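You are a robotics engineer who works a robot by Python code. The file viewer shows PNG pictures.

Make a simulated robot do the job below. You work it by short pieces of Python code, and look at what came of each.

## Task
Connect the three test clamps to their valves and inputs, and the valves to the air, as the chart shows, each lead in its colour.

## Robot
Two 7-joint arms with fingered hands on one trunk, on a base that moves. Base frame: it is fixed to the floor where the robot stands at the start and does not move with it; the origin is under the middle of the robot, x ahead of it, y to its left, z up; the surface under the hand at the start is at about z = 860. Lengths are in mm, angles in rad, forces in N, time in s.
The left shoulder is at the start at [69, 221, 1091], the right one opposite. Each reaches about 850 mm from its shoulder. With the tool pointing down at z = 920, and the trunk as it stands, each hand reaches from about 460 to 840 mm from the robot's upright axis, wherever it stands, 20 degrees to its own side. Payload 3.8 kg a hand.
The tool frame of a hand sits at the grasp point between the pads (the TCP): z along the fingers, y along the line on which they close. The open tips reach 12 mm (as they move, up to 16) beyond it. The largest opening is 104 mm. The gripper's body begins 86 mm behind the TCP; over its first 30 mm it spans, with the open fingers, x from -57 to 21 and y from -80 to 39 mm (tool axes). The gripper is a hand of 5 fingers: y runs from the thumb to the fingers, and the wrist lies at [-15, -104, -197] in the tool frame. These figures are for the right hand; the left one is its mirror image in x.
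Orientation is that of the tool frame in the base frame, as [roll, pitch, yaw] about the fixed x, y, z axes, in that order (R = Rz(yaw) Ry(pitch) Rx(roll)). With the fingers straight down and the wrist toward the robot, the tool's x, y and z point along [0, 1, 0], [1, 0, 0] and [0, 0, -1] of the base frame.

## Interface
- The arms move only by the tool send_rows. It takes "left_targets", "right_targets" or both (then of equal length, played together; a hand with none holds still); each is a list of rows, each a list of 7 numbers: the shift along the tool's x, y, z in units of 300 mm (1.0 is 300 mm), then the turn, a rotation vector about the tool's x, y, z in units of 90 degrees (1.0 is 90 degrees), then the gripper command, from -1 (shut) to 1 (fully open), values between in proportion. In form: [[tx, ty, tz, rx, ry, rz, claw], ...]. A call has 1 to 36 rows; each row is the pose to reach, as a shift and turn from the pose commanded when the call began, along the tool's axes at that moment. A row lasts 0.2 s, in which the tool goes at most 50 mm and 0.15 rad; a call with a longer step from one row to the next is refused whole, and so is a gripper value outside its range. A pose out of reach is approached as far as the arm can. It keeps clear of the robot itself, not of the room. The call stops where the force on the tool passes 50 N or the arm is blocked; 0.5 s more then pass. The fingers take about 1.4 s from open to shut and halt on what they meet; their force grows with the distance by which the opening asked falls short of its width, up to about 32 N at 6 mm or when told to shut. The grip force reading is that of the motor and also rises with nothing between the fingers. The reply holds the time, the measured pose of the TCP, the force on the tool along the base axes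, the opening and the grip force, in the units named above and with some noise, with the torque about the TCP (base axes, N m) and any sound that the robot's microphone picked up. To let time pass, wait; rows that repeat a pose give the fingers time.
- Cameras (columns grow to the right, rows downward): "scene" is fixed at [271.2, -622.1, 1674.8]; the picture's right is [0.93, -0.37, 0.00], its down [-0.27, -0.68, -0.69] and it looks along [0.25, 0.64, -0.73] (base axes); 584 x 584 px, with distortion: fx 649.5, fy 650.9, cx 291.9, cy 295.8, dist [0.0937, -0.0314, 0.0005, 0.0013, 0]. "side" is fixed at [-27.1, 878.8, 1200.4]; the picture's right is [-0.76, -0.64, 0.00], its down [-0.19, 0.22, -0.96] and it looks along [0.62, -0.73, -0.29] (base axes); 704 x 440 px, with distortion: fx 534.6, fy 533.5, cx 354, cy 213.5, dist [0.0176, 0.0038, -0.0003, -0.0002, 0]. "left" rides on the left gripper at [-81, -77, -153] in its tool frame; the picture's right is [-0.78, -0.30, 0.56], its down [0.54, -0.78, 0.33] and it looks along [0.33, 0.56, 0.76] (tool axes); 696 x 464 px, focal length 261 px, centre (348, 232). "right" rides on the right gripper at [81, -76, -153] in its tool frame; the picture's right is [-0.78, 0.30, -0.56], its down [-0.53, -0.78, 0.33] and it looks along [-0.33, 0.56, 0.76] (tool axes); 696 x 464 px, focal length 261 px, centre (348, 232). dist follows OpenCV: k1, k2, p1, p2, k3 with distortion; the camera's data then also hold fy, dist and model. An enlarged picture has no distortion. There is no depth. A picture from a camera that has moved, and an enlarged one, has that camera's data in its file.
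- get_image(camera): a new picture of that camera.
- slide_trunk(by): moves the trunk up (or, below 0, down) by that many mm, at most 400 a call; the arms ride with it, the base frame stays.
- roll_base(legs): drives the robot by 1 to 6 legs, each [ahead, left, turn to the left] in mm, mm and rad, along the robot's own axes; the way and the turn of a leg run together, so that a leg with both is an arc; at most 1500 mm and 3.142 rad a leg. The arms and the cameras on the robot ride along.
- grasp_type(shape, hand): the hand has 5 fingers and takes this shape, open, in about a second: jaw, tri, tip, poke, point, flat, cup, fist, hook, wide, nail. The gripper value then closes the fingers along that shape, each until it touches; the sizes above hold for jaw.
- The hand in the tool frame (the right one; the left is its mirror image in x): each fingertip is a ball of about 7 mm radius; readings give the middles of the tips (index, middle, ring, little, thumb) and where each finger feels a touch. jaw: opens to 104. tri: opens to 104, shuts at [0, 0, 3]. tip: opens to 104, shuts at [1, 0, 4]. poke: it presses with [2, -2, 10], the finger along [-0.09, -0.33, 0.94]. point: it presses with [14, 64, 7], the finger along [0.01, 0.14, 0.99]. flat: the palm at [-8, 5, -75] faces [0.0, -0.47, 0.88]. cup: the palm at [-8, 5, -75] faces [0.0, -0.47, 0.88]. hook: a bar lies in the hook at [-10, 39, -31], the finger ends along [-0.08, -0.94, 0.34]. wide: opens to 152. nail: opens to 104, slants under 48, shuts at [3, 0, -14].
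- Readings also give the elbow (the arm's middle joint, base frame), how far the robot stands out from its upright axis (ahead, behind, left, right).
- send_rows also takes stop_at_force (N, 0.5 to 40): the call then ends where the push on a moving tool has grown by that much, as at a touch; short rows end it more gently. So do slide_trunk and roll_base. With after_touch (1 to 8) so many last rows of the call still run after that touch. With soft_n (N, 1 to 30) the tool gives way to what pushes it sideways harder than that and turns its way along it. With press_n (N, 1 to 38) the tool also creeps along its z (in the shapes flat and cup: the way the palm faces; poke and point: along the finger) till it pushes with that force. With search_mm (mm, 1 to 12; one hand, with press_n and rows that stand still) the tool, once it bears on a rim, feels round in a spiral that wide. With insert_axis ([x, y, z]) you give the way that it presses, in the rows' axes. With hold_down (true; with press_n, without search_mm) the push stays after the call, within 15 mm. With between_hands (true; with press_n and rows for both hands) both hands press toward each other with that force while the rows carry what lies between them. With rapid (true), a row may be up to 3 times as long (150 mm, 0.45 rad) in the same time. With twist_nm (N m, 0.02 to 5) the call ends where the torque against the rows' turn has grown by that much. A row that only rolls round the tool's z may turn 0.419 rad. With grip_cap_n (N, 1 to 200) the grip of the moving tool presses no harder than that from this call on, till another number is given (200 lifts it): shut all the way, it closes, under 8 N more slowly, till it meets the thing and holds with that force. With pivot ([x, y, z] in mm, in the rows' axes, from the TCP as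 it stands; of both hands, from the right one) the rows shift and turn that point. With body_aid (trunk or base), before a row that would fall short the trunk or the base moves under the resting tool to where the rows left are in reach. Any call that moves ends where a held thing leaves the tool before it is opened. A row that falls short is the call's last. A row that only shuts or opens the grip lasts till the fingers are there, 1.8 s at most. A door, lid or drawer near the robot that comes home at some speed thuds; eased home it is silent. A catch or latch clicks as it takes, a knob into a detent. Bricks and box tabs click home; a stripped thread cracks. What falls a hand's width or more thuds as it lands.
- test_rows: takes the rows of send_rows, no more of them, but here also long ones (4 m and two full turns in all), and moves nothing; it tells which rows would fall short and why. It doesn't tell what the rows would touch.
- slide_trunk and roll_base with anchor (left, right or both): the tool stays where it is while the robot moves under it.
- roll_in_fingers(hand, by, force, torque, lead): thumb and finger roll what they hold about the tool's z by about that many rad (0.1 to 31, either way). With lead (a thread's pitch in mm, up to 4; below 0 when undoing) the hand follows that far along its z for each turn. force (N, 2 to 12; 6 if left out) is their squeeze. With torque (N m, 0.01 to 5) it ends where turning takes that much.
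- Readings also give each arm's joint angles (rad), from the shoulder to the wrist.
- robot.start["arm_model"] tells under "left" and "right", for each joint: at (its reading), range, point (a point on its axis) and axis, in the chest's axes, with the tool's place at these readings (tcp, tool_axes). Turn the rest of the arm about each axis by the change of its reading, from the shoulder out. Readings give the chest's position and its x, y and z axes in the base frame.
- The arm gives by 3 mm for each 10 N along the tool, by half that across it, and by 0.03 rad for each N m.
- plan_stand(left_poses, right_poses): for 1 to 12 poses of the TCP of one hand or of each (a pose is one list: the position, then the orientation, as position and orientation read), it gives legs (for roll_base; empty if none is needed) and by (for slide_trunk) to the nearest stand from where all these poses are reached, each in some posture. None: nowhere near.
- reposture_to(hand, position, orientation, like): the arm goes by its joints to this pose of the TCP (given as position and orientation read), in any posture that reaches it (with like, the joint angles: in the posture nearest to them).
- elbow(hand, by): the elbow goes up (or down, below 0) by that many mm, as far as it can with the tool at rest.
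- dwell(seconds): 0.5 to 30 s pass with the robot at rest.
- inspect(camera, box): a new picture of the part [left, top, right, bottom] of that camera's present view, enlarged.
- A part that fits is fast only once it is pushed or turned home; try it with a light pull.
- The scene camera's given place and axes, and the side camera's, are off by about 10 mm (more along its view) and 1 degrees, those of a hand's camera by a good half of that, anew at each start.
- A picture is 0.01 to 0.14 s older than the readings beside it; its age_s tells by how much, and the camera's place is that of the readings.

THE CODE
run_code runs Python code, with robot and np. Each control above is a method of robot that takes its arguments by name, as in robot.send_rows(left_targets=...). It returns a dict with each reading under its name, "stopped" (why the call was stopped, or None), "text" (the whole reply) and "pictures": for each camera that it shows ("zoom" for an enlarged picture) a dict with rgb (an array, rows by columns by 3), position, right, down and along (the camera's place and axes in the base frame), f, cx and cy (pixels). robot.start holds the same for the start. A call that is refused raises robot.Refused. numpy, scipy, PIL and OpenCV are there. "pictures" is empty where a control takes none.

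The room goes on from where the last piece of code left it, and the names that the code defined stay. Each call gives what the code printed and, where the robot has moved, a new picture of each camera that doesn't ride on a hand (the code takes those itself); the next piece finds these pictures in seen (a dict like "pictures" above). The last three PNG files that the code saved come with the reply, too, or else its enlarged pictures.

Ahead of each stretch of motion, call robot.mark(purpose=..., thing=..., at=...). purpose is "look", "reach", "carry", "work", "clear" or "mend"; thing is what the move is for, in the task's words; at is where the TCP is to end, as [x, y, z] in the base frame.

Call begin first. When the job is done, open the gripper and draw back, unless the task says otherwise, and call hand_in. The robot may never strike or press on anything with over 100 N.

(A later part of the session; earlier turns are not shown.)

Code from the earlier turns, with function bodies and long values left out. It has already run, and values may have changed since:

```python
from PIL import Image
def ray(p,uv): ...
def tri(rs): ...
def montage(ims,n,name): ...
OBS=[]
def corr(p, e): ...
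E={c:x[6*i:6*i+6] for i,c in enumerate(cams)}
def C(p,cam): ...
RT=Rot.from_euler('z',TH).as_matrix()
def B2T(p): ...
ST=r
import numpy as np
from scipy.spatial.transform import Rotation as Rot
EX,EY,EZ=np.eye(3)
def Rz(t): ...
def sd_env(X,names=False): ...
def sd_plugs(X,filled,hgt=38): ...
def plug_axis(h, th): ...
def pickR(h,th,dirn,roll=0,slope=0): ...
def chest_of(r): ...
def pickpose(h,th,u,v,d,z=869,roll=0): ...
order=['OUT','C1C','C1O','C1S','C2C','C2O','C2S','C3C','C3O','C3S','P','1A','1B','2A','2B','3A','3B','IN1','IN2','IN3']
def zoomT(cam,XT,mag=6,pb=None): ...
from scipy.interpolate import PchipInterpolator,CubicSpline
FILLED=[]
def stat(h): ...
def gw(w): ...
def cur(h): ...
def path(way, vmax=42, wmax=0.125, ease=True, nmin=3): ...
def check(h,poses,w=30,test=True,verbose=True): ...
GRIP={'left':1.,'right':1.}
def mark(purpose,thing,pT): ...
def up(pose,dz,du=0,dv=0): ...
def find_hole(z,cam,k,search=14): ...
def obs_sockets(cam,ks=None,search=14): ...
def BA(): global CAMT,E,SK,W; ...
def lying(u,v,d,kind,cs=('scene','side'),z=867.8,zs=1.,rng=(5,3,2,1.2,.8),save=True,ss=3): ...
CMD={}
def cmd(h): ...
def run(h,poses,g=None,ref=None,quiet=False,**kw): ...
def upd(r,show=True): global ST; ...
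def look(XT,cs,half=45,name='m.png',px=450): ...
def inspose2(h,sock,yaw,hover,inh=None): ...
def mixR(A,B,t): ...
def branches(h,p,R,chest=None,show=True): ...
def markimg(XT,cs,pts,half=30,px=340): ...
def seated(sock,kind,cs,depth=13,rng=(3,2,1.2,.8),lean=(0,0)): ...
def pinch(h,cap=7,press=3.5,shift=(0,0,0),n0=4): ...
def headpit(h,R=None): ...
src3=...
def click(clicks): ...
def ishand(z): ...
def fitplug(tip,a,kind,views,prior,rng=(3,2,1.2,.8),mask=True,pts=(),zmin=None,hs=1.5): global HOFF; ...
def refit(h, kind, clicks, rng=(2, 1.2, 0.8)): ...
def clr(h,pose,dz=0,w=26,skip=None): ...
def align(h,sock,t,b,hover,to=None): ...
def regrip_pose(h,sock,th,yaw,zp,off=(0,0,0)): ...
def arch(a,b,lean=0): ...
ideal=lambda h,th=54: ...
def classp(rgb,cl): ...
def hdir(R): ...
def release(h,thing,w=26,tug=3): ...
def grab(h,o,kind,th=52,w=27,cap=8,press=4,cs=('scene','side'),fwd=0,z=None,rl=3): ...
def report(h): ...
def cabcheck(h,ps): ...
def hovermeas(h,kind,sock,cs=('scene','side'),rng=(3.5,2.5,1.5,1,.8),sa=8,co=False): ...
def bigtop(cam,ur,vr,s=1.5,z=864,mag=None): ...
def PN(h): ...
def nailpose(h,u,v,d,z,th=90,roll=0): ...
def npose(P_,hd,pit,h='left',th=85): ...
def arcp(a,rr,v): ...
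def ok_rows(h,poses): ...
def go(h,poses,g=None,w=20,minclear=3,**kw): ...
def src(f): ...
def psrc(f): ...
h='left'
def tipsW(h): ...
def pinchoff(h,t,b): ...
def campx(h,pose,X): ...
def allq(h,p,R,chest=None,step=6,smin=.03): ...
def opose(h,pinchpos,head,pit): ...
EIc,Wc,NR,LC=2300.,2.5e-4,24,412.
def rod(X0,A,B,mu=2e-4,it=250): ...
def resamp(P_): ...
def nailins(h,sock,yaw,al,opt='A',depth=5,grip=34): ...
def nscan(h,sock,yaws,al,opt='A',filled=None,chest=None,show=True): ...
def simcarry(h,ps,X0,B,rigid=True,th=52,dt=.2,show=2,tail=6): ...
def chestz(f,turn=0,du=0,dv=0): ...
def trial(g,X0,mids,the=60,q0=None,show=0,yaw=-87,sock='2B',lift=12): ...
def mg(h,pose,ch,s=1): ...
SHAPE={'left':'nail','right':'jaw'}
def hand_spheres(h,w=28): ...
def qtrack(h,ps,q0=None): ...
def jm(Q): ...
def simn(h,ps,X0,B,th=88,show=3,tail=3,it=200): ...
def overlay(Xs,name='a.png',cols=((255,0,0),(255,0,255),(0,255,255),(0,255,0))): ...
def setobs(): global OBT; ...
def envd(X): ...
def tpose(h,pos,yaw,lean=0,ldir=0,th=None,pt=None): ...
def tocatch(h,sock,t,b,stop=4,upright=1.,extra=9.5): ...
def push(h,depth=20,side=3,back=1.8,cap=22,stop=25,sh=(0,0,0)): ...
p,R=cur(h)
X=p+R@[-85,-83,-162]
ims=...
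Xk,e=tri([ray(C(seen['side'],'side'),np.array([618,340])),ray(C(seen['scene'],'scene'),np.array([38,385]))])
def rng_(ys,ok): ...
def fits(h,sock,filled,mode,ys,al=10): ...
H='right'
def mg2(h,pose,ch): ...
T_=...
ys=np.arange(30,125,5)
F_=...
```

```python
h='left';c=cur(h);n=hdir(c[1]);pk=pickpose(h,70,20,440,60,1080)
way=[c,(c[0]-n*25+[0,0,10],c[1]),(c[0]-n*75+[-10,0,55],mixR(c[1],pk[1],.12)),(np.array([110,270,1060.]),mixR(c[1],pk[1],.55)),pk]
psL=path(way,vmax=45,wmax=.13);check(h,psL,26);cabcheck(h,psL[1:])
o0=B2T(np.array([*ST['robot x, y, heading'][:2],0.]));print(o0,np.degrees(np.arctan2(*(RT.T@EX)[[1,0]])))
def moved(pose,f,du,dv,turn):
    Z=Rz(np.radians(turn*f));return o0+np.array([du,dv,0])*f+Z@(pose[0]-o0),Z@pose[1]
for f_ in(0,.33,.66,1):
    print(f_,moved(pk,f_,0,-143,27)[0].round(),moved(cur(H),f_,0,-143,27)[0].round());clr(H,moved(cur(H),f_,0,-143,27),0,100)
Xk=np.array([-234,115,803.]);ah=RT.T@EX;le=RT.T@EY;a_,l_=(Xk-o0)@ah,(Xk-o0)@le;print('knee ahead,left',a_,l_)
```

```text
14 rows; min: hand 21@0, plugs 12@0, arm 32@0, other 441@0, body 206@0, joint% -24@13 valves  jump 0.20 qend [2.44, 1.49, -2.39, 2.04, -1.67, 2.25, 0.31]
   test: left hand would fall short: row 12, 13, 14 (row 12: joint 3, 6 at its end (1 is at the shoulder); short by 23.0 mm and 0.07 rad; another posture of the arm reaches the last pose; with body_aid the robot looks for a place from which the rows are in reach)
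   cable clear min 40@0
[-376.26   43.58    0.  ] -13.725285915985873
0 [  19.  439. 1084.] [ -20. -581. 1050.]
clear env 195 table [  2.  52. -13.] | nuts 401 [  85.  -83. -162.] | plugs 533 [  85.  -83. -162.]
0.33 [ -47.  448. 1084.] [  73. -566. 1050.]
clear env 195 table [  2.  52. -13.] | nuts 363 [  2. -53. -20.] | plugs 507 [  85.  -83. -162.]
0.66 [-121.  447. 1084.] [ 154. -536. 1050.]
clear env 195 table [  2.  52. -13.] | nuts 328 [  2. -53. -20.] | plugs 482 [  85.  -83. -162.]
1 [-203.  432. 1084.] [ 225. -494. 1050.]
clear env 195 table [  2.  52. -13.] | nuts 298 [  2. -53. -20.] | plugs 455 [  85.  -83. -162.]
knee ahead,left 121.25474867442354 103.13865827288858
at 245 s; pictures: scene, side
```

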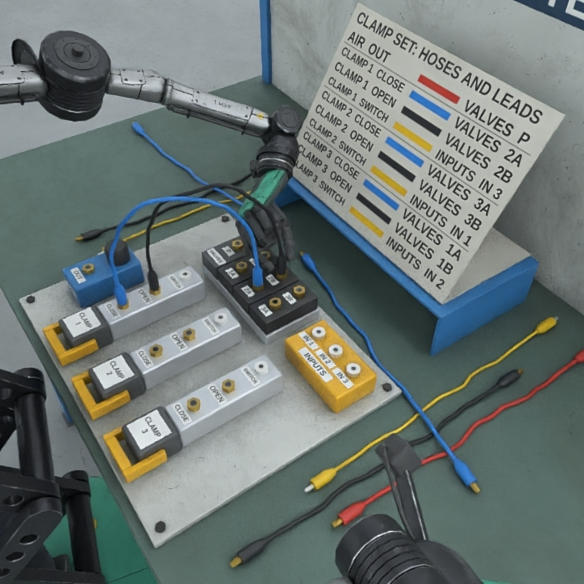

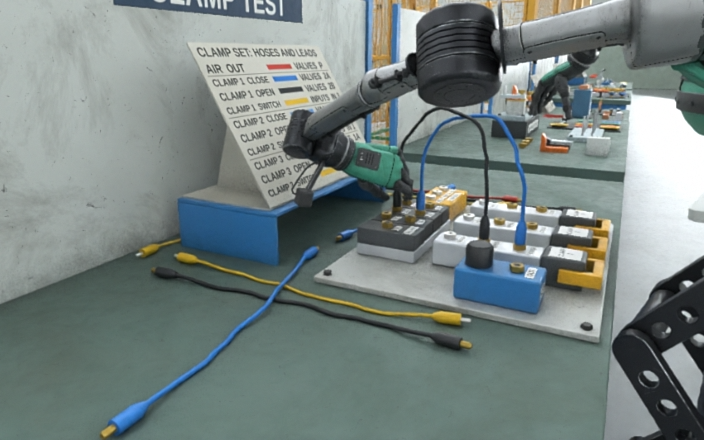

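```python
pk=tpose(h,(60,360,1160),-45,8,-45,th=54)
way=[c,(c[0]-n*25+[0,0,10],c[1]),(c[0]-n*80+[-8,0,55],mixR(c[1],pk[1],.15)),(np.array([110,240,1085.]),mixR(c[1],pk[1],.6)),pk]
psL=path(way,vmax=45,wmax=.13);cabcheck(h,psL[1:])
mark('clear','black lead at VALVES 2B',pk[0]);r=go(h,psL,g=gw(27),ref=c)
t,b,tl=seated('2B','black',('scene','side'),13);t,b,tl2=seated('C1O','black',('scene','side'),13);montage(tl+tl2,4,'m.png')
```

```text
cable clear min 40@0
12 rows; min: hand 22@0, plugs 10@0, arm 32@0, other 441@0, body 206@0, joint% 39@0 valves  jump 0.22 qend [1.74, 1.86, -1.5, 1.76, -0.6, 1.58, 0.75]
t 248.0 stopped: None
left pinch [  58.37  358.31 1162.27] w 29.1 gf 0.0 F [-0.32  0.8   0.  ] q [2.04, 1.86, -1.71, 1.76, -0.66, 1.62, 0.82] m 0.38 elbow [-281.54  541.   1223.9 ] armclear 291
   err [-0.58 -0.62  2.26] [-0.23 -0.03  0.07]
2B depth 13.1 lean [-1.35 -2.51] edges [21, 24] sd [0.13 0.19 0.18 0.35 0.48]
C1O depth 12.9 lean [-1.51 -3.36] edges [31, 32] sd [0.11 0.21 0.19 0.4  0.57]
at 248 s; pictures: scene, side, m.png
```

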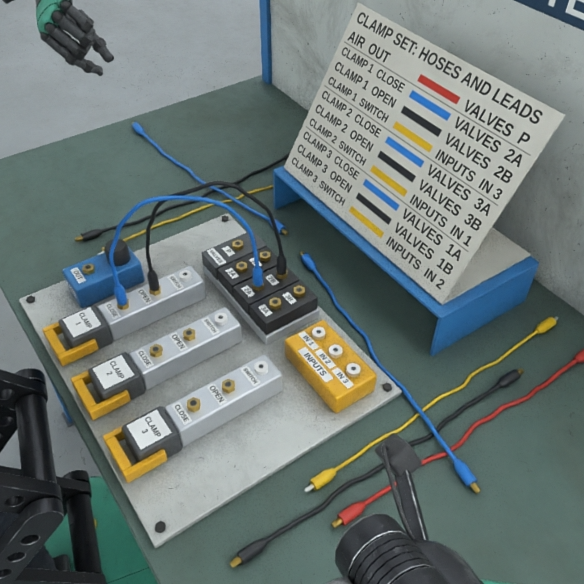

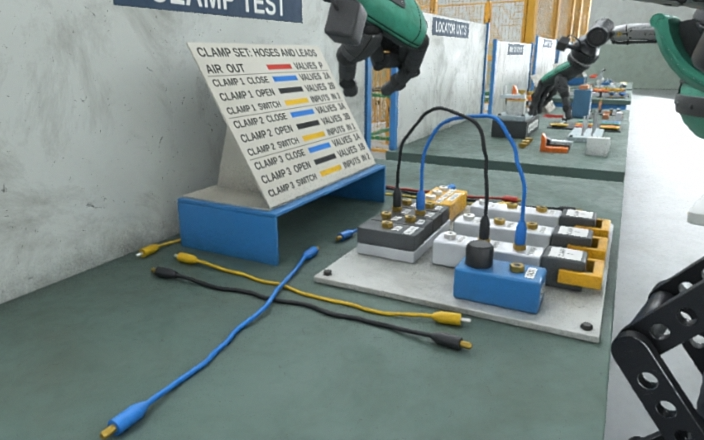

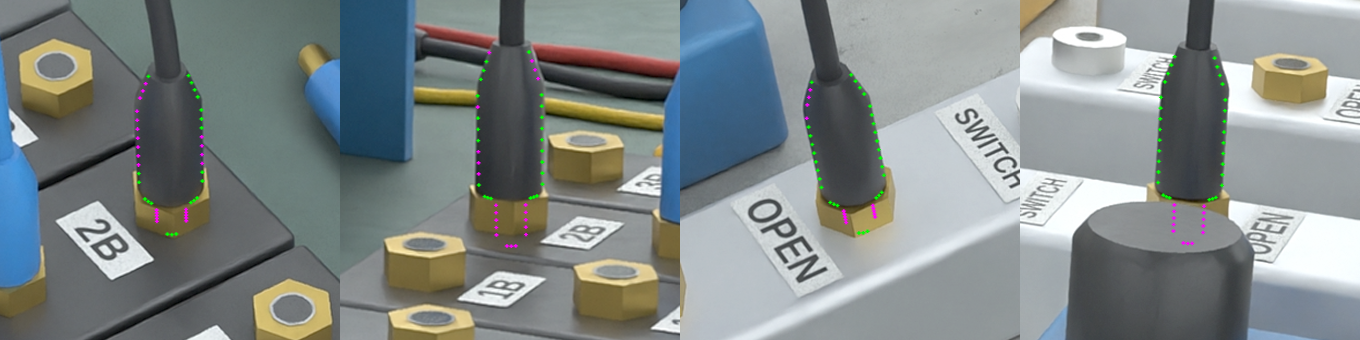

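```python
mark('reach','blue lead on the right',moved(cur(H),1,0,-120,27)[0])
r=upd(robot.roll_base(legs=[[0.,-121.,float(np.radians(27))]]));CMD['left']=CMD['right']=None
print(ST['robot x, y, heading'],B2T(np.array([*ST['robot x, y, heading'][:2],0.])),chest_of(ST));stat('left');stat(H);print(r['text'][-400:])
```

```text
t 249.9 stopped: None
[30.4, -114.3, 0.475] [-374.28  -76.01    0.  ] (array([-392.2 ,  -76.06, 1252.6 ]), array([[ 0.97, -0.23,  0.05],
       [ 0.23,  0.97,  0.01],
       [-0.05, -0.  ,  1.  ]]))
left pinch [-134.28  406.22 1160.37] w 29.1 gf 0.0 F [ 0.75  0.13 -0.4 ] q [2.04, 1.86, -1.71, 1.76, -0.66, 1.62, 0.82] m 0.39 elbow [-520.44  412.52 1223.3 ] armclear 357
right pinch [ 225.12 -464.61 1045.8 ] w 103.8 gf 0.1 F [0.53 0.49 0.6 ] q [0.98, 1.53, -0.92, 1.67, -1.91, 1.01, -2.58] m 0.42 elbow [-196.11 -554.86 1247.  ] armclear 305
-19.2], [-0.2, -59.0, 2.1]]
right_joint angles: [0.981, 1.534, -0.925, 1.667, -1.913, 1.014, -2.578]
right_elbow: [317.1, -537.2, 1247.0]
trunk travel left (down, up): [-324.0, 133.0]
robot x, y, heading: [30.4, -114.3, 0.475]
stands out: [566.0, 364.0, 624.0, 588.0]
chest position: [13.0, -118.6, 1252.6]
chest axes: [[0.8883, 0.4567, -0.0485], [-0.4573, 0.8893, -0.0018], [0.0423, 0.0237, 0.9988]]
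at 250 s; pictures: scene, side
```

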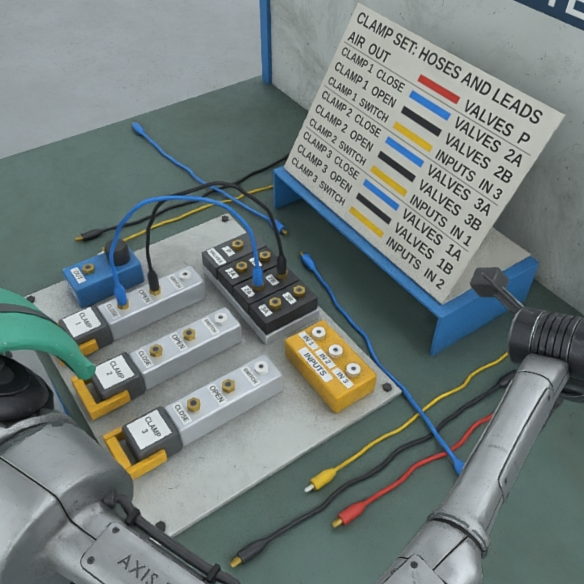

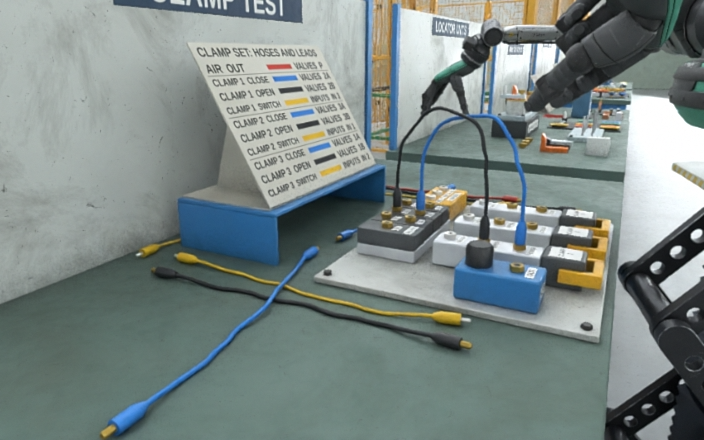

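```python
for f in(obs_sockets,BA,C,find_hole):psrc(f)
print({k:(v if not hasattr(v,'shape') else v.round(4)) for k,v in corr.items()} if isinstance(corr,dict) else corr)
print(type(OBS),len(OBS),[(o_[0] if isinstance(o_,(list,tuple)) else o_) for o_ in list(OBS)[-5:]] if 0 else '')
A=robot.get_image(camera='right')['pictures']['right'];Image.fromarray(A['rgb']).resize((1044,696)).save('a.png')
import os;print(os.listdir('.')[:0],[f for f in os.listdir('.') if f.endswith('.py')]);print(src3[:3000] if isinstance(src3,str) else '')
```

```text
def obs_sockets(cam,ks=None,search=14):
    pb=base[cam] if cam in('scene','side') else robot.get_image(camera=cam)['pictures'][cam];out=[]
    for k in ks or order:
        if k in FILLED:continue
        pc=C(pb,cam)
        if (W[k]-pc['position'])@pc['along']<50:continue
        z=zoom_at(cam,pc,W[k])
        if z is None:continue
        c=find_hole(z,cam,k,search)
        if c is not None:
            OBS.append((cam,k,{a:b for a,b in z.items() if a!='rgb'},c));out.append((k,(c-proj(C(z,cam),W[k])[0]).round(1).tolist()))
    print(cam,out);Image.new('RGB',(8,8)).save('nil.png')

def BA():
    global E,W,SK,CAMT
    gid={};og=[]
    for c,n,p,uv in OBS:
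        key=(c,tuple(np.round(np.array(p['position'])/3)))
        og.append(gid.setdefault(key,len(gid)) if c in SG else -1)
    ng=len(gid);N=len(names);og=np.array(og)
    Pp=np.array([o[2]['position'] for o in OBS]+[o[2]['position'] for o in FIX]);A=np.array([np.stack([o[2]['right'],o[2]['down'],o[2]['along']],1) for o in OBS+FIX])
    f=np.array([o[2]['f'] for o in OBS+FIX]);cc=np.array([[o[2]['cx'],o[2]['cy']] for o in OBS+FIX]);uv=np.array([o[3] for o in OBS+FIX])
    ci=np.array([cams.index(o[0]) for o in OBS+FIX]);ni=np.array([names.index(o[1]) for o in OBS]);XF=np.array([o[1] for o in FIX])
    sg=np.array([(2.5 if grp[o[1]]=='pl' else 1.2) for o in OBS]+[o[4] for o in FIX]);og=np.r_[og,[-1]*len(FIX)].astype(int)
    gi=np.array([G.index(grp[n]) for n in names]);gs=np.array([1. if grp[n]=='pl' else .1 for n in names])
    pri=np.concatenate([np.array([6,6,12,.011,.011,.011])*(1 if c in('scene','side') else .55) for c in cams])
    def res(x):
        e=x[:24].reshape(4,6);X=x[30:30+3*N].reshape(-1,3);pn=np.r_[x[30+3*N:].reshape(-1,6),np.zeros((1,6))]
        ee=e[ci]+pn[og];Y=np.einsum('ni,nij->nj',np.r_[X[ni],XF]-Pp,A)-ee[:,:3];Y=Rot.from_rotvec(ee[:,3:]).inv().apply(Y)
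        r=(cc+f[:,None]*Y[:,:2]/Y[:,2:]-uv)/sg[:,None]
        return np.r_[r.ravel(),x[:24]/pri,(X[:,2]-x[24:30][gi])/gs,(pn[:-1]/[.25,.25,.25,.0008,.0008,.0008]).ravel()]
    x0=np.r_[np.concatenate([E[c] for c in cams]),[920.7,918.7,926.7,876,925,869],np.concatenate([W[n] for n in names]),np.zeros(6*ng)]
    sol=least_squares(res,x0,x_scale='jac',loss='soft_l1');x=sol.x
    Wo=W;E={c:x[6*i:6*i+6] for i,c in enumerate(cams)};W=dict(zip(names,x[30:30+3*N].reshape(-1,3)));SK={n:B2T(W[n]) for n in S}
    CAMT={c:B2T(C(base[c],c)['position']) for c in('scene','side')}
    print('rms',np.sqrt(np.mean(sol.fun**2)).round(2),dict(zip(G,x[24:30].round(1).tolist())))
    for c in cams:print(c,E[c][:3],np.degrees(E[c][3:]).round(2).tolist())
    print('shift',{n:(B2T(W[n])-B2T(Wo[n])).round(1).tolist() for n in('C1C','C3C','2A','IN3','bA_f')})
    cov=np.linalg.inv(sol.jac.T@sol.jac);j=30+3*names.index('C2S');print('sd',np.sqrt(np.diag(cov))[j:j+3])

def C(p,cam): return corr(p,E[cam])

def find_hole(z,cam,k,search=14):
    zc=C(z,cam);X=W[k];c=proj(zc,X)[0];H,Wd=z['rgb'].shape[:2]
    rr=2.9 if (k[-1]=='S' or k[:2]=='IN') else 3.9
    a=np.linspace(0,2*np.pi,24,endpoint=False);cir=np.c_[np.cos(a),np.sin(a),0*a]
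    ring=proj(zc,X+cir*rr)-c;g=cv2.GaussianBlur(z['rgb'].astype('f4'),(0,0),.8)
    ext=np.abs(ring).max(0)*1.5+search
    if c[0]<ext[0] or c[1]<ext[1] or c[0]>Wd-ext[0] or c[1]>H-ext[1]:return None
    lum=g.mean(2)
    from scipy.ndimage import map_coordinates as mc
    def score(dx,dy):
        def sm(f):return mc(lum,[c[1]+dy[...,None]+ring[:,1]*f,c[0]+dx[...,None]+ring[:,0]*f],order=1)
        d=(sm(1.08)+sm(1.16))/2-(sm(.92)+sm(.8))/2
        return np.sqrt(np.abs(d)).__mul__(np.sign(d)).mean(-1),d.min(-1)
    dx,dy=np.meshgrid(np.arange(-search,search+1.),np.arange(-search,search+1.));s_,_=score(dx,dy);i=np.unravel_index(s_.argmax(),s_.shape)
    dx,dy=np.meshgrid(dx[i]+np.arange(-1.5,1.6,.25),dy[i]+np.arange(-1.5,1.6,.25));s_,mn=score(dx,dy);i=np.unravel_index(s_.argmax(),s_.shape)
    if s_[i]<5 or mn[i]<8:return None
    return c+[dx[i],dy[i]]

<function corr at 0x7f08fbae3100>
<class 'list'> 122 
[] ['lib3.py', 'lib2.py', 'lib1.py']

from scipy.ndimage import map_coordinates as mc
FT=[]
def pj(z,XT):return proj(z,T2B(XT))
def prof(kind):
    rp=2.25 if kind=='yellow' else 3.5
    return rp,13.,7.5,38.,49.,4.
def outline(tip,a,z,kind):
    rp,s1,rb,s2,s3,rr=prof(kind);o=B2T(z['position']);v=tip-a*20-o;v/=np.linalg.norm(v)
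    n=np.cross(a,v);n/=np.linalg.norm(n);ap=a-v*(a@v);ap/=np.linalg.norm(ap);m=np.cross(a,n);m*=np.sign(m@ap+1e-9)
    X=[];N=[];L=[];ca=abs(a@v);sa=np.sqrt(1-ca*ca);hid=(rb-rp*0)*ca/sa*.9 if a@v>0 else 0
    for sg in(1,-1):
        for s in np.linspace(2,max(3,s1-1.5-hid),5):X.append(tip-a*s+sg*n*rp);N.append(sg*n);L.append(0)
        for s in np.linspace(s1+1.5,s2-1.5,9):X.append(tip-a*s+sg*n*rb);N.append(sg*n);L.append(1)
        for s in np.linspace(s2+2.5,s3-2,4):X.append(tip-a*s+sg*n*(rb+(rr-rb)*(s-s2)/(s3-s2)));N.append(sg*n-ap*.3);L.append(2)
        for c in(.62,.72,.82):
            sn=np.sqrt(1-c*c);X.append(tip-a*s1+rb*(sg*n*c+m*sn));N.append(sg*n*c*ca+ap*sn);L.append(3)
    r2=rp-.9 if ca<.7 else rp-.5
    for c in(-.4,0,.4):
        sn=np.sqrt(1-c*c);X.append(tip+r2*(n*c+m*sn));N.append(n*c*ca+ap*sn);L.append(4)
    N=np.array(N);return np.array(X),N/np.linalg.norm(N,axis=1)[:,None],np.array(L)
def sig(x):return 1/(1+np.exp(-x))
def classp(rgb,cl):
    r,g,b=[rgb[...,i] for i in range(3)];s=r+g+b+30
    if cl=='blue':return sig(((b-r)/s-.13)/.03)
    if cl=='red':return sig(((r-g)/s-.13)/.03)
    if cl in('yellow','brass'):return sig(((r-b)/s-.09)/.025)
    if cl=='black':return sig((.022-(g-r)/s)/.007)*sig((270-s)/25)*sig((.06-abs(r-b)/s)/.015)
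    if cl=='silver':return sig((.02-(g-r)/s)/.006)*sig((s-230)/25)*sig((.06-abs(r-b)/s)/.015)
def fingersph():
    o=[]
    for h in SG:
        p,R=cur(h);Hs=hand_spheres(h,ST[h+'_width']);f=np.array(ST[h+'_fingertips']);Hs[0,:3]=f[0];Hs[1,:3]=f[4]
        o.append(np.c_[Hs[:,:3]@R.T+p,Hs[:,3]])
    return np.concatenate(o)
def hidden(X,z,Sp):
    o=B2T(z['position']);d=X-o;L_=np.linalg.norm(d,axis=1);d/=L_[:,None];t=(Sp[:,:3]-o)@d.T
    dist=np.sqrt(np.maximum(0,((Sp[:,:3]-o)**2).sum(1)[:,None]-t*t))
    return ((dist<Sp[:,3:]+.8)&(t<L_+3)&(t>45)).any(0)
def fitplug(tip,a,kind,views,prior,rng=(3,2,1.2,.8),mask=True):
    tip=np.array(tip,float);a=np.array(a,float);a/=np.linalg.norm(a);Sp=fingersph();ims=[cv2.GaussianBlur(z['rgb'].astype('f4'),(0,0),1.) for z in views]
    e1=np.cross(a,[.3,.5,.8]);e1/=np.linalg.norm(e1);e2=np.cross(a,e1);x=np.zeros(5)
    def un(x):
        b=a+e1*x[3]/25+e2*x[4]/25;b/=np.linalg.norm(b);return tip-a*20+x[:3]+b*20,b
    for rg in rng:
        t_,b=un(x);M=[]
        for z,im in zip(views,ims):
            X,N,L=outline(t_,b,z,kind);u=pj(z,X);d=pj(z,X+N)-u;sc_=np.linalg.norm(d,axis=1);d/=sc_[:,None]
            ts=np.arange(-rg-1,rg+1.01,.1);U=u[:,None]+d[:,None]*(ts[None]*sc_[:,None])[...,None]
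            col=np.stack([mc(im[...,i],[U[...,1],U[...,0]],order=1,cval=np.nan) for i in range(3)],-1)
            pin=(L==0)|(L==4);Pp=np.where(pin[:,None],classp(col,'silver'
at 250 s; pictures: a.png
```

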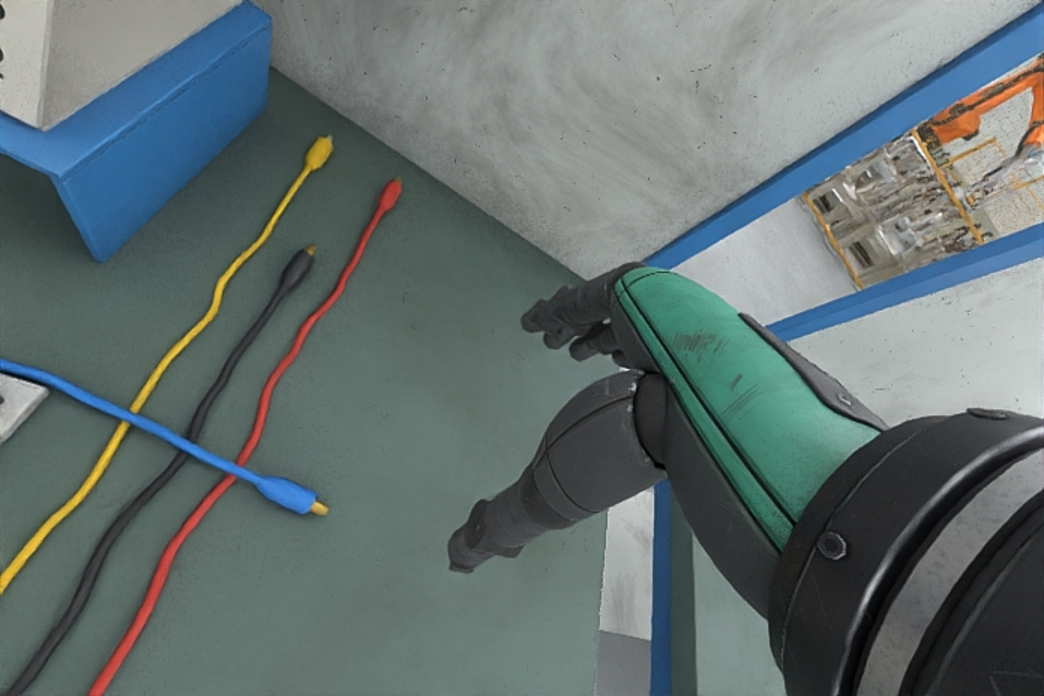

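```python
h='right';o=lying(181,-400,-97,'blue',('right',),zs=.2,ss=.5);print(E['right'])
SHAPE[h]='nail'
def npB(pos,head,pit=0,roll=0):
    a=plug_axis(h,np.radians(-94));R=pickR(h,np.radians(-94),np.radians(head),np.radians(roll));d=np.radians(head);R=Rot.from_rotvec(np.radians(pit)*np.array([-np.sin(d),np.cos(d),0])).as_matrix()@R
    return np.array(pos,float)-R@PN(h),R
g=npB((o[0],o[1],868),o[2]);print(g[1]);branches(h,*g)
for rl in(-20,20):print(rl,npB((0,0,0),-90,0,rl)[1][:,2])
```

```text
plug pinch u,v,dir,z,slope [ 181.8  -402.42  -98.64  867.83   -0.06] edges [45] sd [0.13 0.16 0.22 0.22 0.21]
[ 8.11  3.94 -1.69  0.    0.    0.01]
[[ 0.15  0.99  0.01]
 [ 0.99 -0.15  0.07]
 [ 0.07  0.   -1.  ]]
   q6+1 0.45 [0.62, 1.42, -1.07, 1.73, -2.41, 0.65, -2.0] elbow [-187.07 -547.05 1200.66]
   q6-1 0.78 [1.0, 1.43, -1.49, 1.73, 0.73, -0.62, 1.21] elbow [-179.66 -545.9  1213.7 ]
-20 [-0.34  0.07 -0.94]
20 [ 0.34  0.07 -0.94]
at 250 s; pictures: m.png
```

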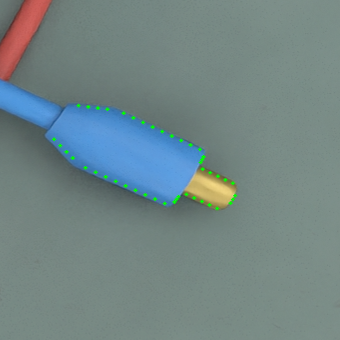

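```python
def simfree(h,ps,X0,a,pt,rigid=True,B=(None,None),show=3,tail=2,sub=2,it=150,back=17):
    X=X0;out=[];s=1 if h=='left' else -1;P_=[ps[0]]
    for a_,b_ in zip(ps[:-1],ps[1:]):P_+=[(a_[0]+(b_[0]-a_[0])*k/sub,mixR(a_[1],b_[1],k/sub)) for k in range(1,sub+1)]
    P_+=[ps[-1]]*tail
    for i,(p,R) in enumerate(P_):
        pc=p+R@pt;X,M=rod(X,(pc-R@a*back,-(R@a) if rigid else None),B,it=it);out.append(X)
        if show and (i%(show*sub)==0 or i==len(P_)-1):
            e=X[-1]-X[-2];print(i//sub,pc.round(),'piv %.0f skew %.0f'%(-s*M@R[:,1],M@np.cross(R[:,1],R@a)),'q1',X[NR//4].round(),'mid',X[NR//2].round(),'q3',X[3*NR//4].round(),'end',X[-1].round(),'dir %.0f/%.0f'%(np.degrees(np.arctan2(e[1],e[0])),np.degrees(np.arcsin(-e[2]/np.linalg.norm(e)))))
    return out
Xb=resamp([(185,-384,868),(200,-290,866),(207,-200,863),(226,-130,863),(235,-50,863),(250,28,866)]);aB=plug_axis(h,np.radians(-94))
way=[g,up(g,25),npB((195,-500,1030),-100,-20,10),npB((200,-620,1200),-110,-40,25),npB((120,-660,1240),-135,-40,25),npB((-40,-600,1060),-160,-25,10),npB((-140,-545,905),-170,-5,0),npB((-150,-540,872),-170,0,0)]
ps=path(way,vmax=47,wmax=.14);print(len(ps));q0=branches(h,*g,show=False)[1][1];Q=qtrack(h,ps,q0);print(jm(Q));print(Q[::4])
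out=simfree(h,[g]+ps,Xb,aB,PN(h))
```

```text
25
-0.015849007681642213
[[ 0.65  1.44 -1.08  1.76 -2.38  0.67 -2.01]
 [ 0.08  1.85 -0.42  1.89 -2.36  0.75 -2.03]
 [ 0.23  2.18 -0.53  1.83 -2.3   0.68 -2.16]
 [ 0.36  2.3  -0.57  1.87 -2.19  1.08 -2.13]
 [ 0.6   2.26 -0.86  2.18 -2.15  1.41 -1.68]
 [ 0.66  2.26 -1.31  2.44 -2.31  1.27 -1.03]
 [ 0.72  2.07 -1.85  2.42 -2.88  1.1  -0.4 ]]
0 [ 182. -402.  868.] piv -1 skew -0 q1 [ 199. -284.  864.] mid [ 214. -182.  863.] q3 [231. -80. 863.] end [247.  21. 862.] dir 81/2
3 [ 186. -431.  956.] piv -4 skew -1 q1 [ 203. -317.  922.] mid [ 215. -221.  888.] q3 [ 228. -121.  868.] end [241. -19. 862.] dir 83/3
6 [ 196. -519. 1057.] piv -4 skew -2 q1 [ 212. -417.  996.] mid [ 219. -332.  938.] q3 [ 225. -240.  893.] end [ 231. -142.  861.] dir 87/16
9 [ 200. -595. 1169.] piv -4 skew -3 q1 [ 218. -512. 1085.] mid [ 223. -447. 1005.] q3 [ 225. -377.  930.] end [ 227. -300.  862.] dir 89/40
12 [ 155. -653. 1234.] piv -5 skew -5 q1 [ 191. -591. 1139.] mid [ 203. -548. 1046.] q3 [ 211. -504.  954.] end [ 220. -455.  863.] dir 80/61
15 [  59. -647. 1200.] piv -5 skew 1 q1 [ 134. -607. 1117.] mid [ 179. -589. 1026.] q3 [ 205. -549.  936.] end [ 214. -480.  860.] dir 86/44
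18 [ -17. -611. 1094.] piv -7 skew -0 q1 [  65. -580. 1015.] mid [ 121. -555.  931.] q3 [ 188. -503.  876.] end [ 261. -433.  861.] dir 45/4
21 [ -94. -571.  988.] piv -5 skew -0 q1 [  11. -542.  939.] mid [  97. -514.  890.] q3 [ 188. -474.  866.] end [ 278. -425.  862.] dir 30/2
24 [-147. -541.  882.] piv -2 skew -1 q1 [ -30. -517.  872.] mid [  69. -492.  864.] q3 [ 168. -462.  863.] end [ 266. -431.  862.] dir 18/2
26 [-150. -540.  872.] piv -2 skew -0 q1 [ -33. -517.  866.] mid [  67. -491.  863.] q3 [ 166. -462.  863.] end [ 264. -431.  862.] dir 18/2
at 250 s; pictures: none, as the robot has not moved
```

```python
mark('reach','blue lead on the right',g[0]);r=upd(robot.grasp_type(shape='nail',hand=h));GRIP[h]=1.
d=np.radians(o[2]);pt=np.array(o[:2])-1*np.array([np.cos(d),np.sin(d)]);g=npB((pt[0],pt[1],868),o[2]);c=cur(h);hv=up(g,24)
ps=path([c,(g[0]+[8,-12,70],mixR(c[1],g[1],.8)),hv],vmax=30,wmax=.1,nmin=7);r=go(h,ps,g=gw(25),ref=c)
o=lying(o[0],o[1],o[2],'blue',('right',),zs=.2,ss=.5);print(tipsW(h),ST[h+'_fingertips'])
```

```text
t 250.8 stopped: None
9 rows; min: hand 25@8, plugs 307@8, arm 156@8, other 491@8, body 319@8, joint% 45@0 table  jump 0.27 qend [0.4, 1.42, -0.78, 1.78, -2.37, 0.73, -2.07]
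t 253.1 stopped: None
right pinch [ 180.39 -403.61  873.11] w 24.7 gf 0.1 F [-1.24 -0.01 -1.  ] q [0.71, 1.46, -1.12, 1.78, -2.36, 0.7, -2.02] m 0.51 elbow [-191.75 -553.04 1214.5 ] armclear 158
   err [-1.9  -1.19 -0.58] [-0.07  0.22  0.21]
plug pinch u,v,dir,z,slope [ 183.19 -403.31  -99.07  867.84    0.03] edges [26] sd [0.19 0.33 0.22 0.37 0.2 ]
(array([ 199.25, -405.7 ,  890.73]), array([ 160.67, -399.36,  892.11])) [[1.9, 18.9, -13.8], [-9.4, -3.9, -47.6], [-25.2, -7.0, -55.2], [-35.7, -8.0, -61.8], [2.6, -20.2, -15.0]]
at 253 s; pictures: scene, side, m.png
```

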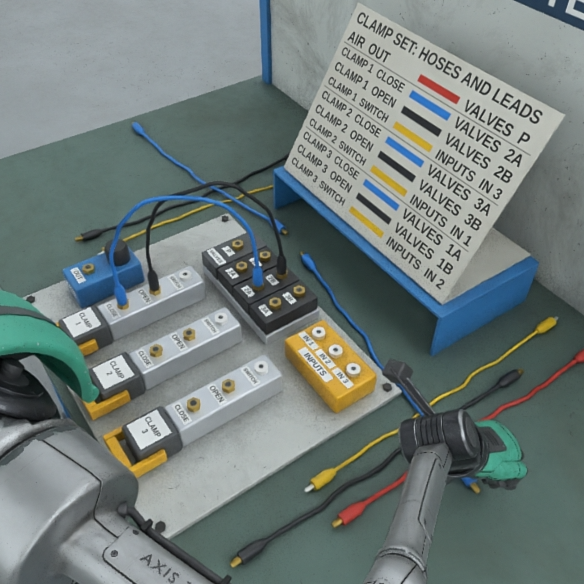

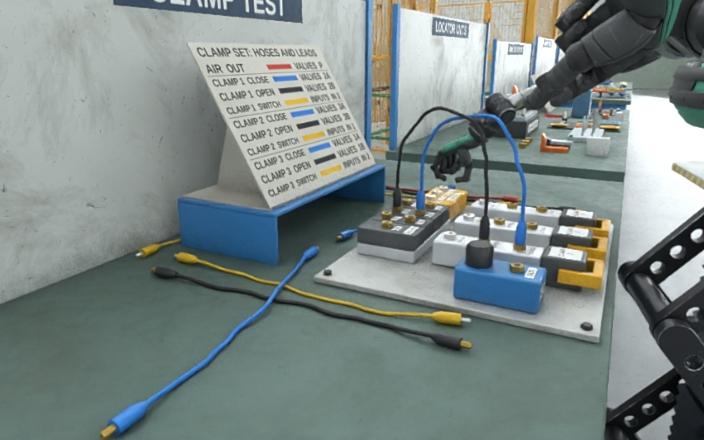

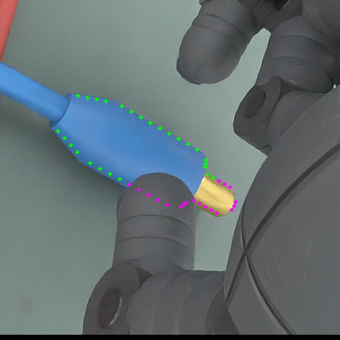

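```python
def ngrab(h,g,w=25,cap=12,press=3,top=4):
    c=cur(h);r=run(h,path([c,up(g,top)],vmax=12,nmin=3),g=gw(w),ref=c)
    e=g[0]-cur(h)[0];r=pinch(h,cap=cap,press=press,shift=np.r_[e[:2]*.8,0],n0=3);f=np.array(ST[h+'_fingertips']);print('   tips',f[0],f[4],'z',[x[2].round(1) for x in tipsW(h)]);return r
d=np.radians(o[2]);pt=np.array(o[:2])+2*np.array([np.cos(d),np.sin(d)]);g=npB((pt[0],pt[1],868),o[2]);r=ngrab(h,g)
c=cur(h);mark('carry','blue lead, out of the lane and off the other leads',(-80,-545,868));r=run(h,[up(c,8),up(c,18),up(c,30,1,-5)],g=-1,ref=c)
look(cur(h)[0]+cur(h)[1]@PN(h),('scene','right'),60,px=420);
```

```text
t 254.7 stopped: None
right pinch [ 183.73 -405.21  854.31] w 24.0 gf 0.0 F [ 0.76 -0.7  -0.4 ] q [0.69, 1.42, -1.13, 1.74, -2.4, 0.67, -1.98] m 0.46 elbow [-187.72 -549.6  1202.8 ] armclear 138
   err [0.49 1.03 0.62] [ 0.46 -0.11 -0.41]
t 257.7 stopped: None
  > left_mean force: [-0.09, 0.13, -0.13]
  > right_mean force: [-0.07, 0.1, 1.35]
  > right_touch: [[3.0, 7.9, -13.9], -, -, -, [3.4, -8.1, -15.8]]
right pinch [ 184.43 -404.46  848.51] w 11.2 gf 12.0 F [ 0.68 -0.17  3.  ] q [0.68, 1.41, -1.13, 1.72, -2.42, 0.65, -1.97] m 0.45 elbow [-183.09 -549.6  1199.5 ] armclear 132
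   err [ 1.59  2.61 -5.18] [ 0.44 -0.22 -0.3 ]
   tips [  3.2  11.8 -13.9] [  2.6 -12.8 -15.8] z [np.float64(866.4), np.float64(868.2)]
t 258.9 stopped: None
  > right_touch: [[3.4, 7.1, -13.9], -, -, -, [3.5, -7.8, -14.4]]
right pinch [ 184.99 -410.58  877.91] w 10.4 gf 12.3 F [ 0.8   0.32 -1.  ] q [0.7, 1.47, -1.1, 1.77, -2.34, 0.69, -2.02] m 0.52 elbow [-192.77 -553.   1214.8 ] armclear 161
   err [-0.43 -1.11 -0.6 ] [-0.21  0.15 -0.16]
at 259 s; pictures: scene, side, m.png
```

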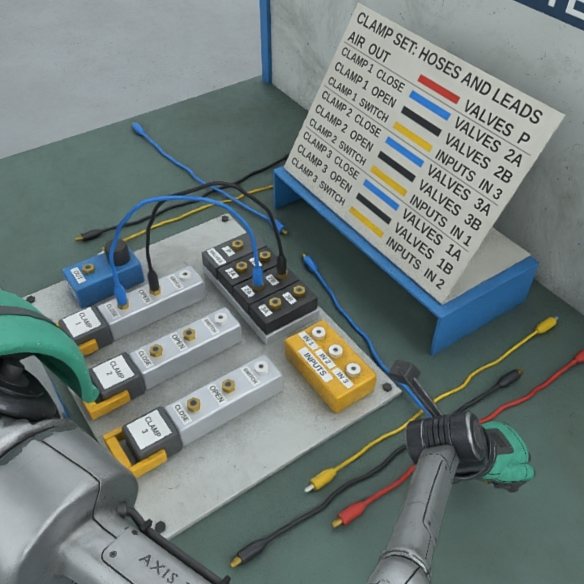

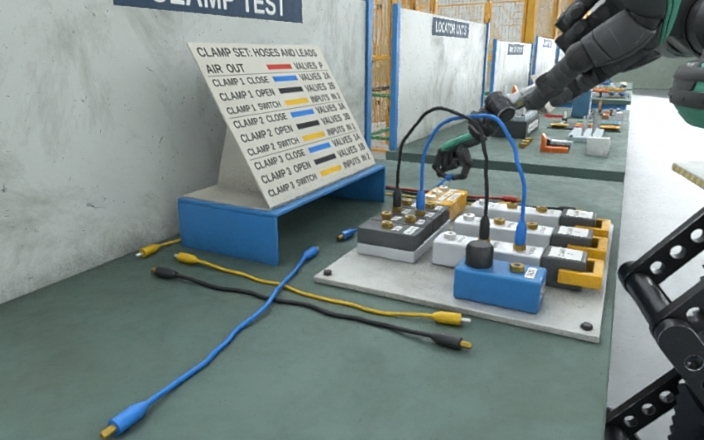

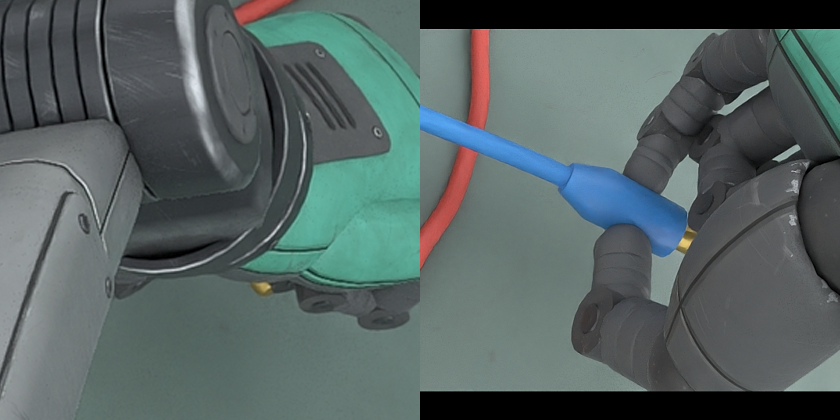

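```python
c=cmd(h)
way=[c,npB((195,-500,1030),-100,-20,10),npB((200,-615,1190),-110,-40,25),npB((130,-655,1225),-130,-40,25),npB((10,-615,1060),-152,-25,10),npB((-70,-562,910),-160,-5,0),npB((-80,-555,874),-160,0,0)]
ps=path(way,vmax=47,wmax=.14);r=go(h,ps[:11],g=-1)
A=robot.get_image(camera='right')['pictures']['right'];Image.fromarray(A['rgb']).save('a.png');check(h,ps[11:],15)
```

```text
11 rows; min: hand 40@0, plugs 320@0, arm 170@0, other 488@10, body 305@10, joint% 40@8 table  jump 0.31 qend [0.76, 1.99, -0.71, 1.88, -2.41, 1.21, -2.37]
t 262.0 stopped: None
  > right_touch: [[3.7, 6.7, -14.5], -, -, -, [3.0, -9.0, -16.0]]
right pinch [ 138.17 -665.32 1210.71] w 10.3 gf 12.0 F [ 0.05 -0.22 -1.3 ] q [0.9, 1.94, -0.8, 1.89, -2.46, 1.27, -2.42] m 0.40 elbow [-285.54 -566.98 1323.9 ] armclear 360
   err [ 0.62  2.79 -1.73] [-0.26  0.08  0.  ]
11 rows; min: hand 7@10, plugs 462@9, arm 140@10, other 485@7, body 251@10, joint% 8@10 table  jump 0.20 qend [0.92, 2.03, -1.84, 2.29, -2.79, 1.03, -0.72]
   test: every row is in reach
at 263 s; pictures: scene, side, a.png
```

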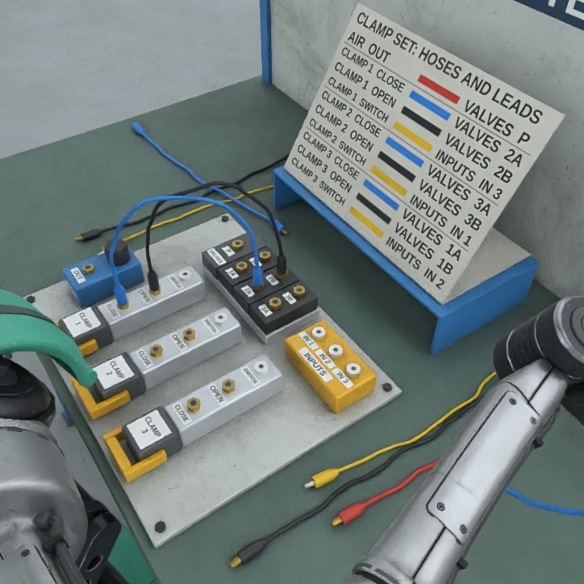

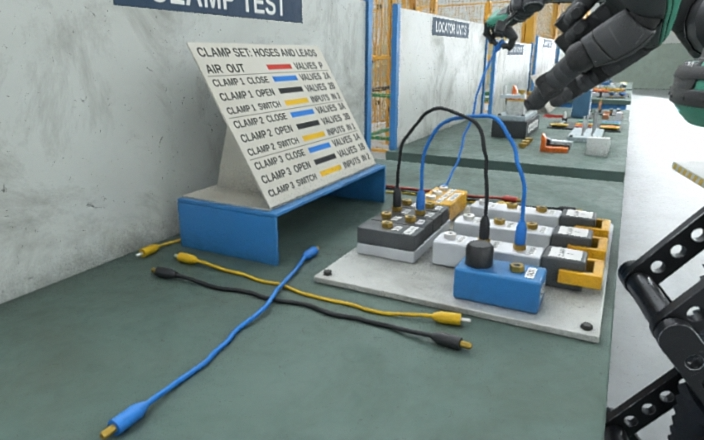

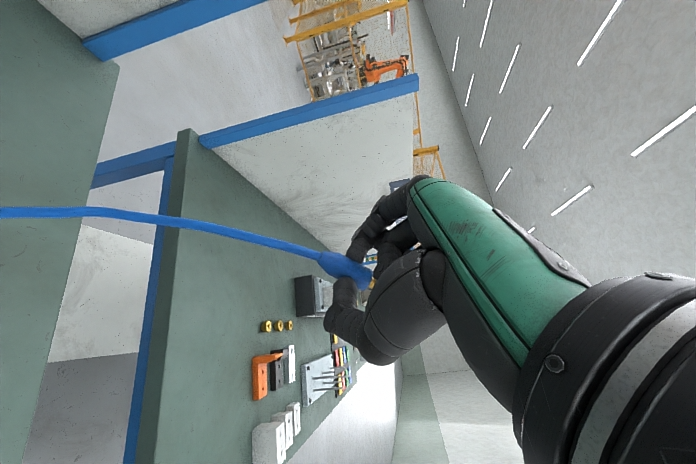

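```python
cs,cd=C(seen['scene'],'scene'),C(seen['side'],'side')
def curve_on(ptsA,camA,ptsB,camB,n=40):
    # 3D points of a cable from pixel points in A and a pixel polyline in B
    PB=np.array(ptsB,float);t_=np.r_[0,np.cumsum(np.linalg.norm(np.diff(PB,axis=0),axis=1))];PB=PchipInterpolator(t_,PB)(np.linspace(0,t_[-1],80));o_=[]
    for a in ptsA:
        R_=[tri([ray(camA,np.array(a,float)),ray(camB,b_)]) for b_ in PB];i=int(np.argmin([max(e) for X,e in R_]));o_.append(np.r_[B2T(R_[i][0]),max(R_[i][1])])
    return np.array(o_)
print(curve_on([(508,490),(545,507),(583,513)],cs,[(497,48),(470,120),(455,160),(444,185),(438,195)],cd).round())
Image.fromarray(zoomT('scene',(200,-400,870),3)['rgb']).resize((800,800)).save('a.png')
```

```text
[[ 209. -453.  873.    0.]
 [ 204. -501.  915.    0.]
 [ 191. -540.  982.    0.]]
at 263 s; pictures: a.png
```

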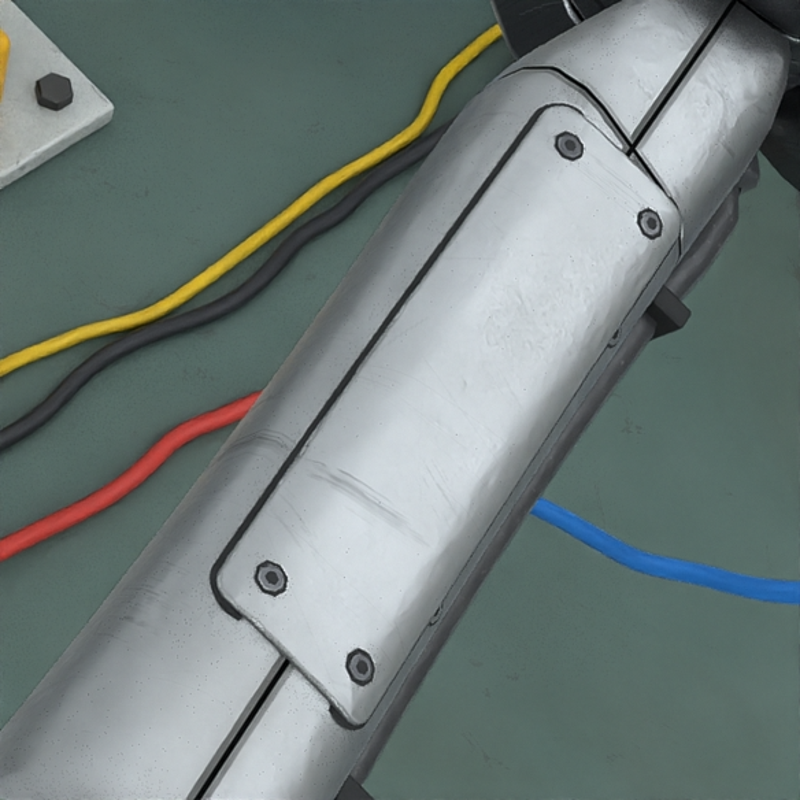

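```python
c=cmd(h)
way=[c,npB((30,-665,1125),-140,-32,18),npB((-75,-635,990),-146,-15,8),npB((-125,-608,895),-148,-3,0),npB((-130,-605,872),-148,0,0)]
ps=path(way,vmax=44,wmax=.13);r=go(h,ps,g=-1)
c=cmd(h);mark('clear','blue lead',c[0]+[0,0,60]);r=run(h,[up(c,-2.5),up(c,-4.5)],g=-1,stop_at_force=2.5)
```

```text
13 rows; min: hand 5@12, plugs 514@7, arm 134@12, other 466@12, body 237@12, joint% 0@11 table  jump 0.17 qend [1.52, 2.49, -2.25, 2.22, -2.85, 0.75, -1.44]
t 266.2 stopped: None
  > right_touch: [[3.7, 6.6, -13.5], -, -, -, [3.8, -7.4, -14.5]]
right pinch [-131.44 -608.16  854.41] w 10.0 gf 12.4 F [ 0.19 -0.05 -0.4 ] q [1.49, 2.48, -2.24, 2.22, -2.85, 0.75, -1.43] m 0.01 elbow [-467.   -527.71 1260.2 ] armclear 135
   err [-0.9  -2.22  0.72] [-0.28  0.28 -0.01]
t 267.5 stopped: stopped in row 2 (right hand): the force on the tool changed by as much as was asked; the commanded pose now lies on the row's line, as far along as the tool got
  > right_touch: [[2.9, 7.2, -14.0], -, -, -, [3.9, -8.2, -16.1]]
right pinch [-129.02 -607.1   849.61] w 10.1 gf 12.3 F [-0.34  0.7   0.3 ] q [1.51, 2.48, -2.25, 2.22, -2.85, 0.75, -1.44] m 0.01 elbow [-470.26 -525.47 1251.7 ] armclear 130
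   err [ 1.52 -1.17  0.42] [-0.28  0.28 -0.12]
at 267 s; pictures: scene, side
```

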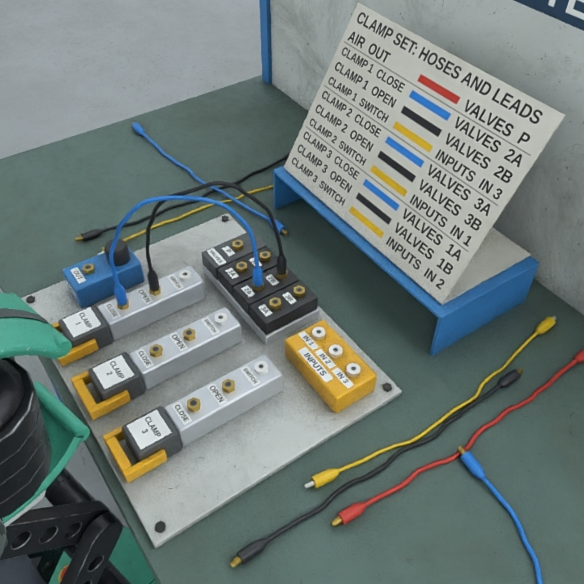

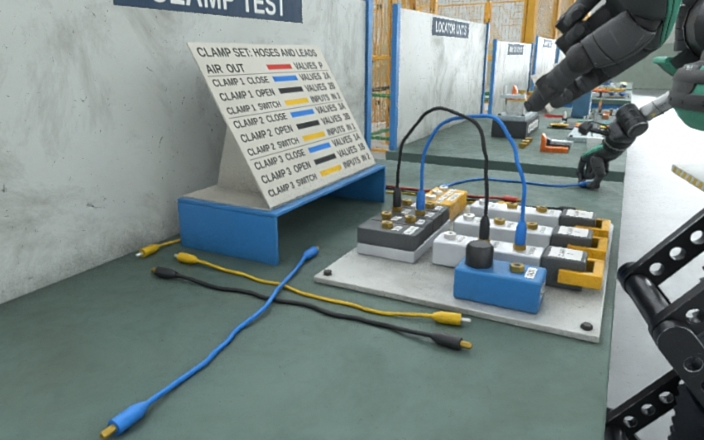

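```python
oK=lying(347,-327,0,'black',('scene',),zs=.2,ss=.5,save=True)
a=bigtop('scene',(-150,520),(-520,-230),2.0,864,1.6);Image.fromarray(np.ascontiguousarray(np.rot90(a,-1))).save('a.png')
```

```text
plug pinch u,v,dir,z,slope [ 347.02 -328.59    1.99  867.81    0.03] edges [38] sd [0.32 0.15 0.22 0.25 0.19]
at 267 s; pictures: m.png, a.png
```

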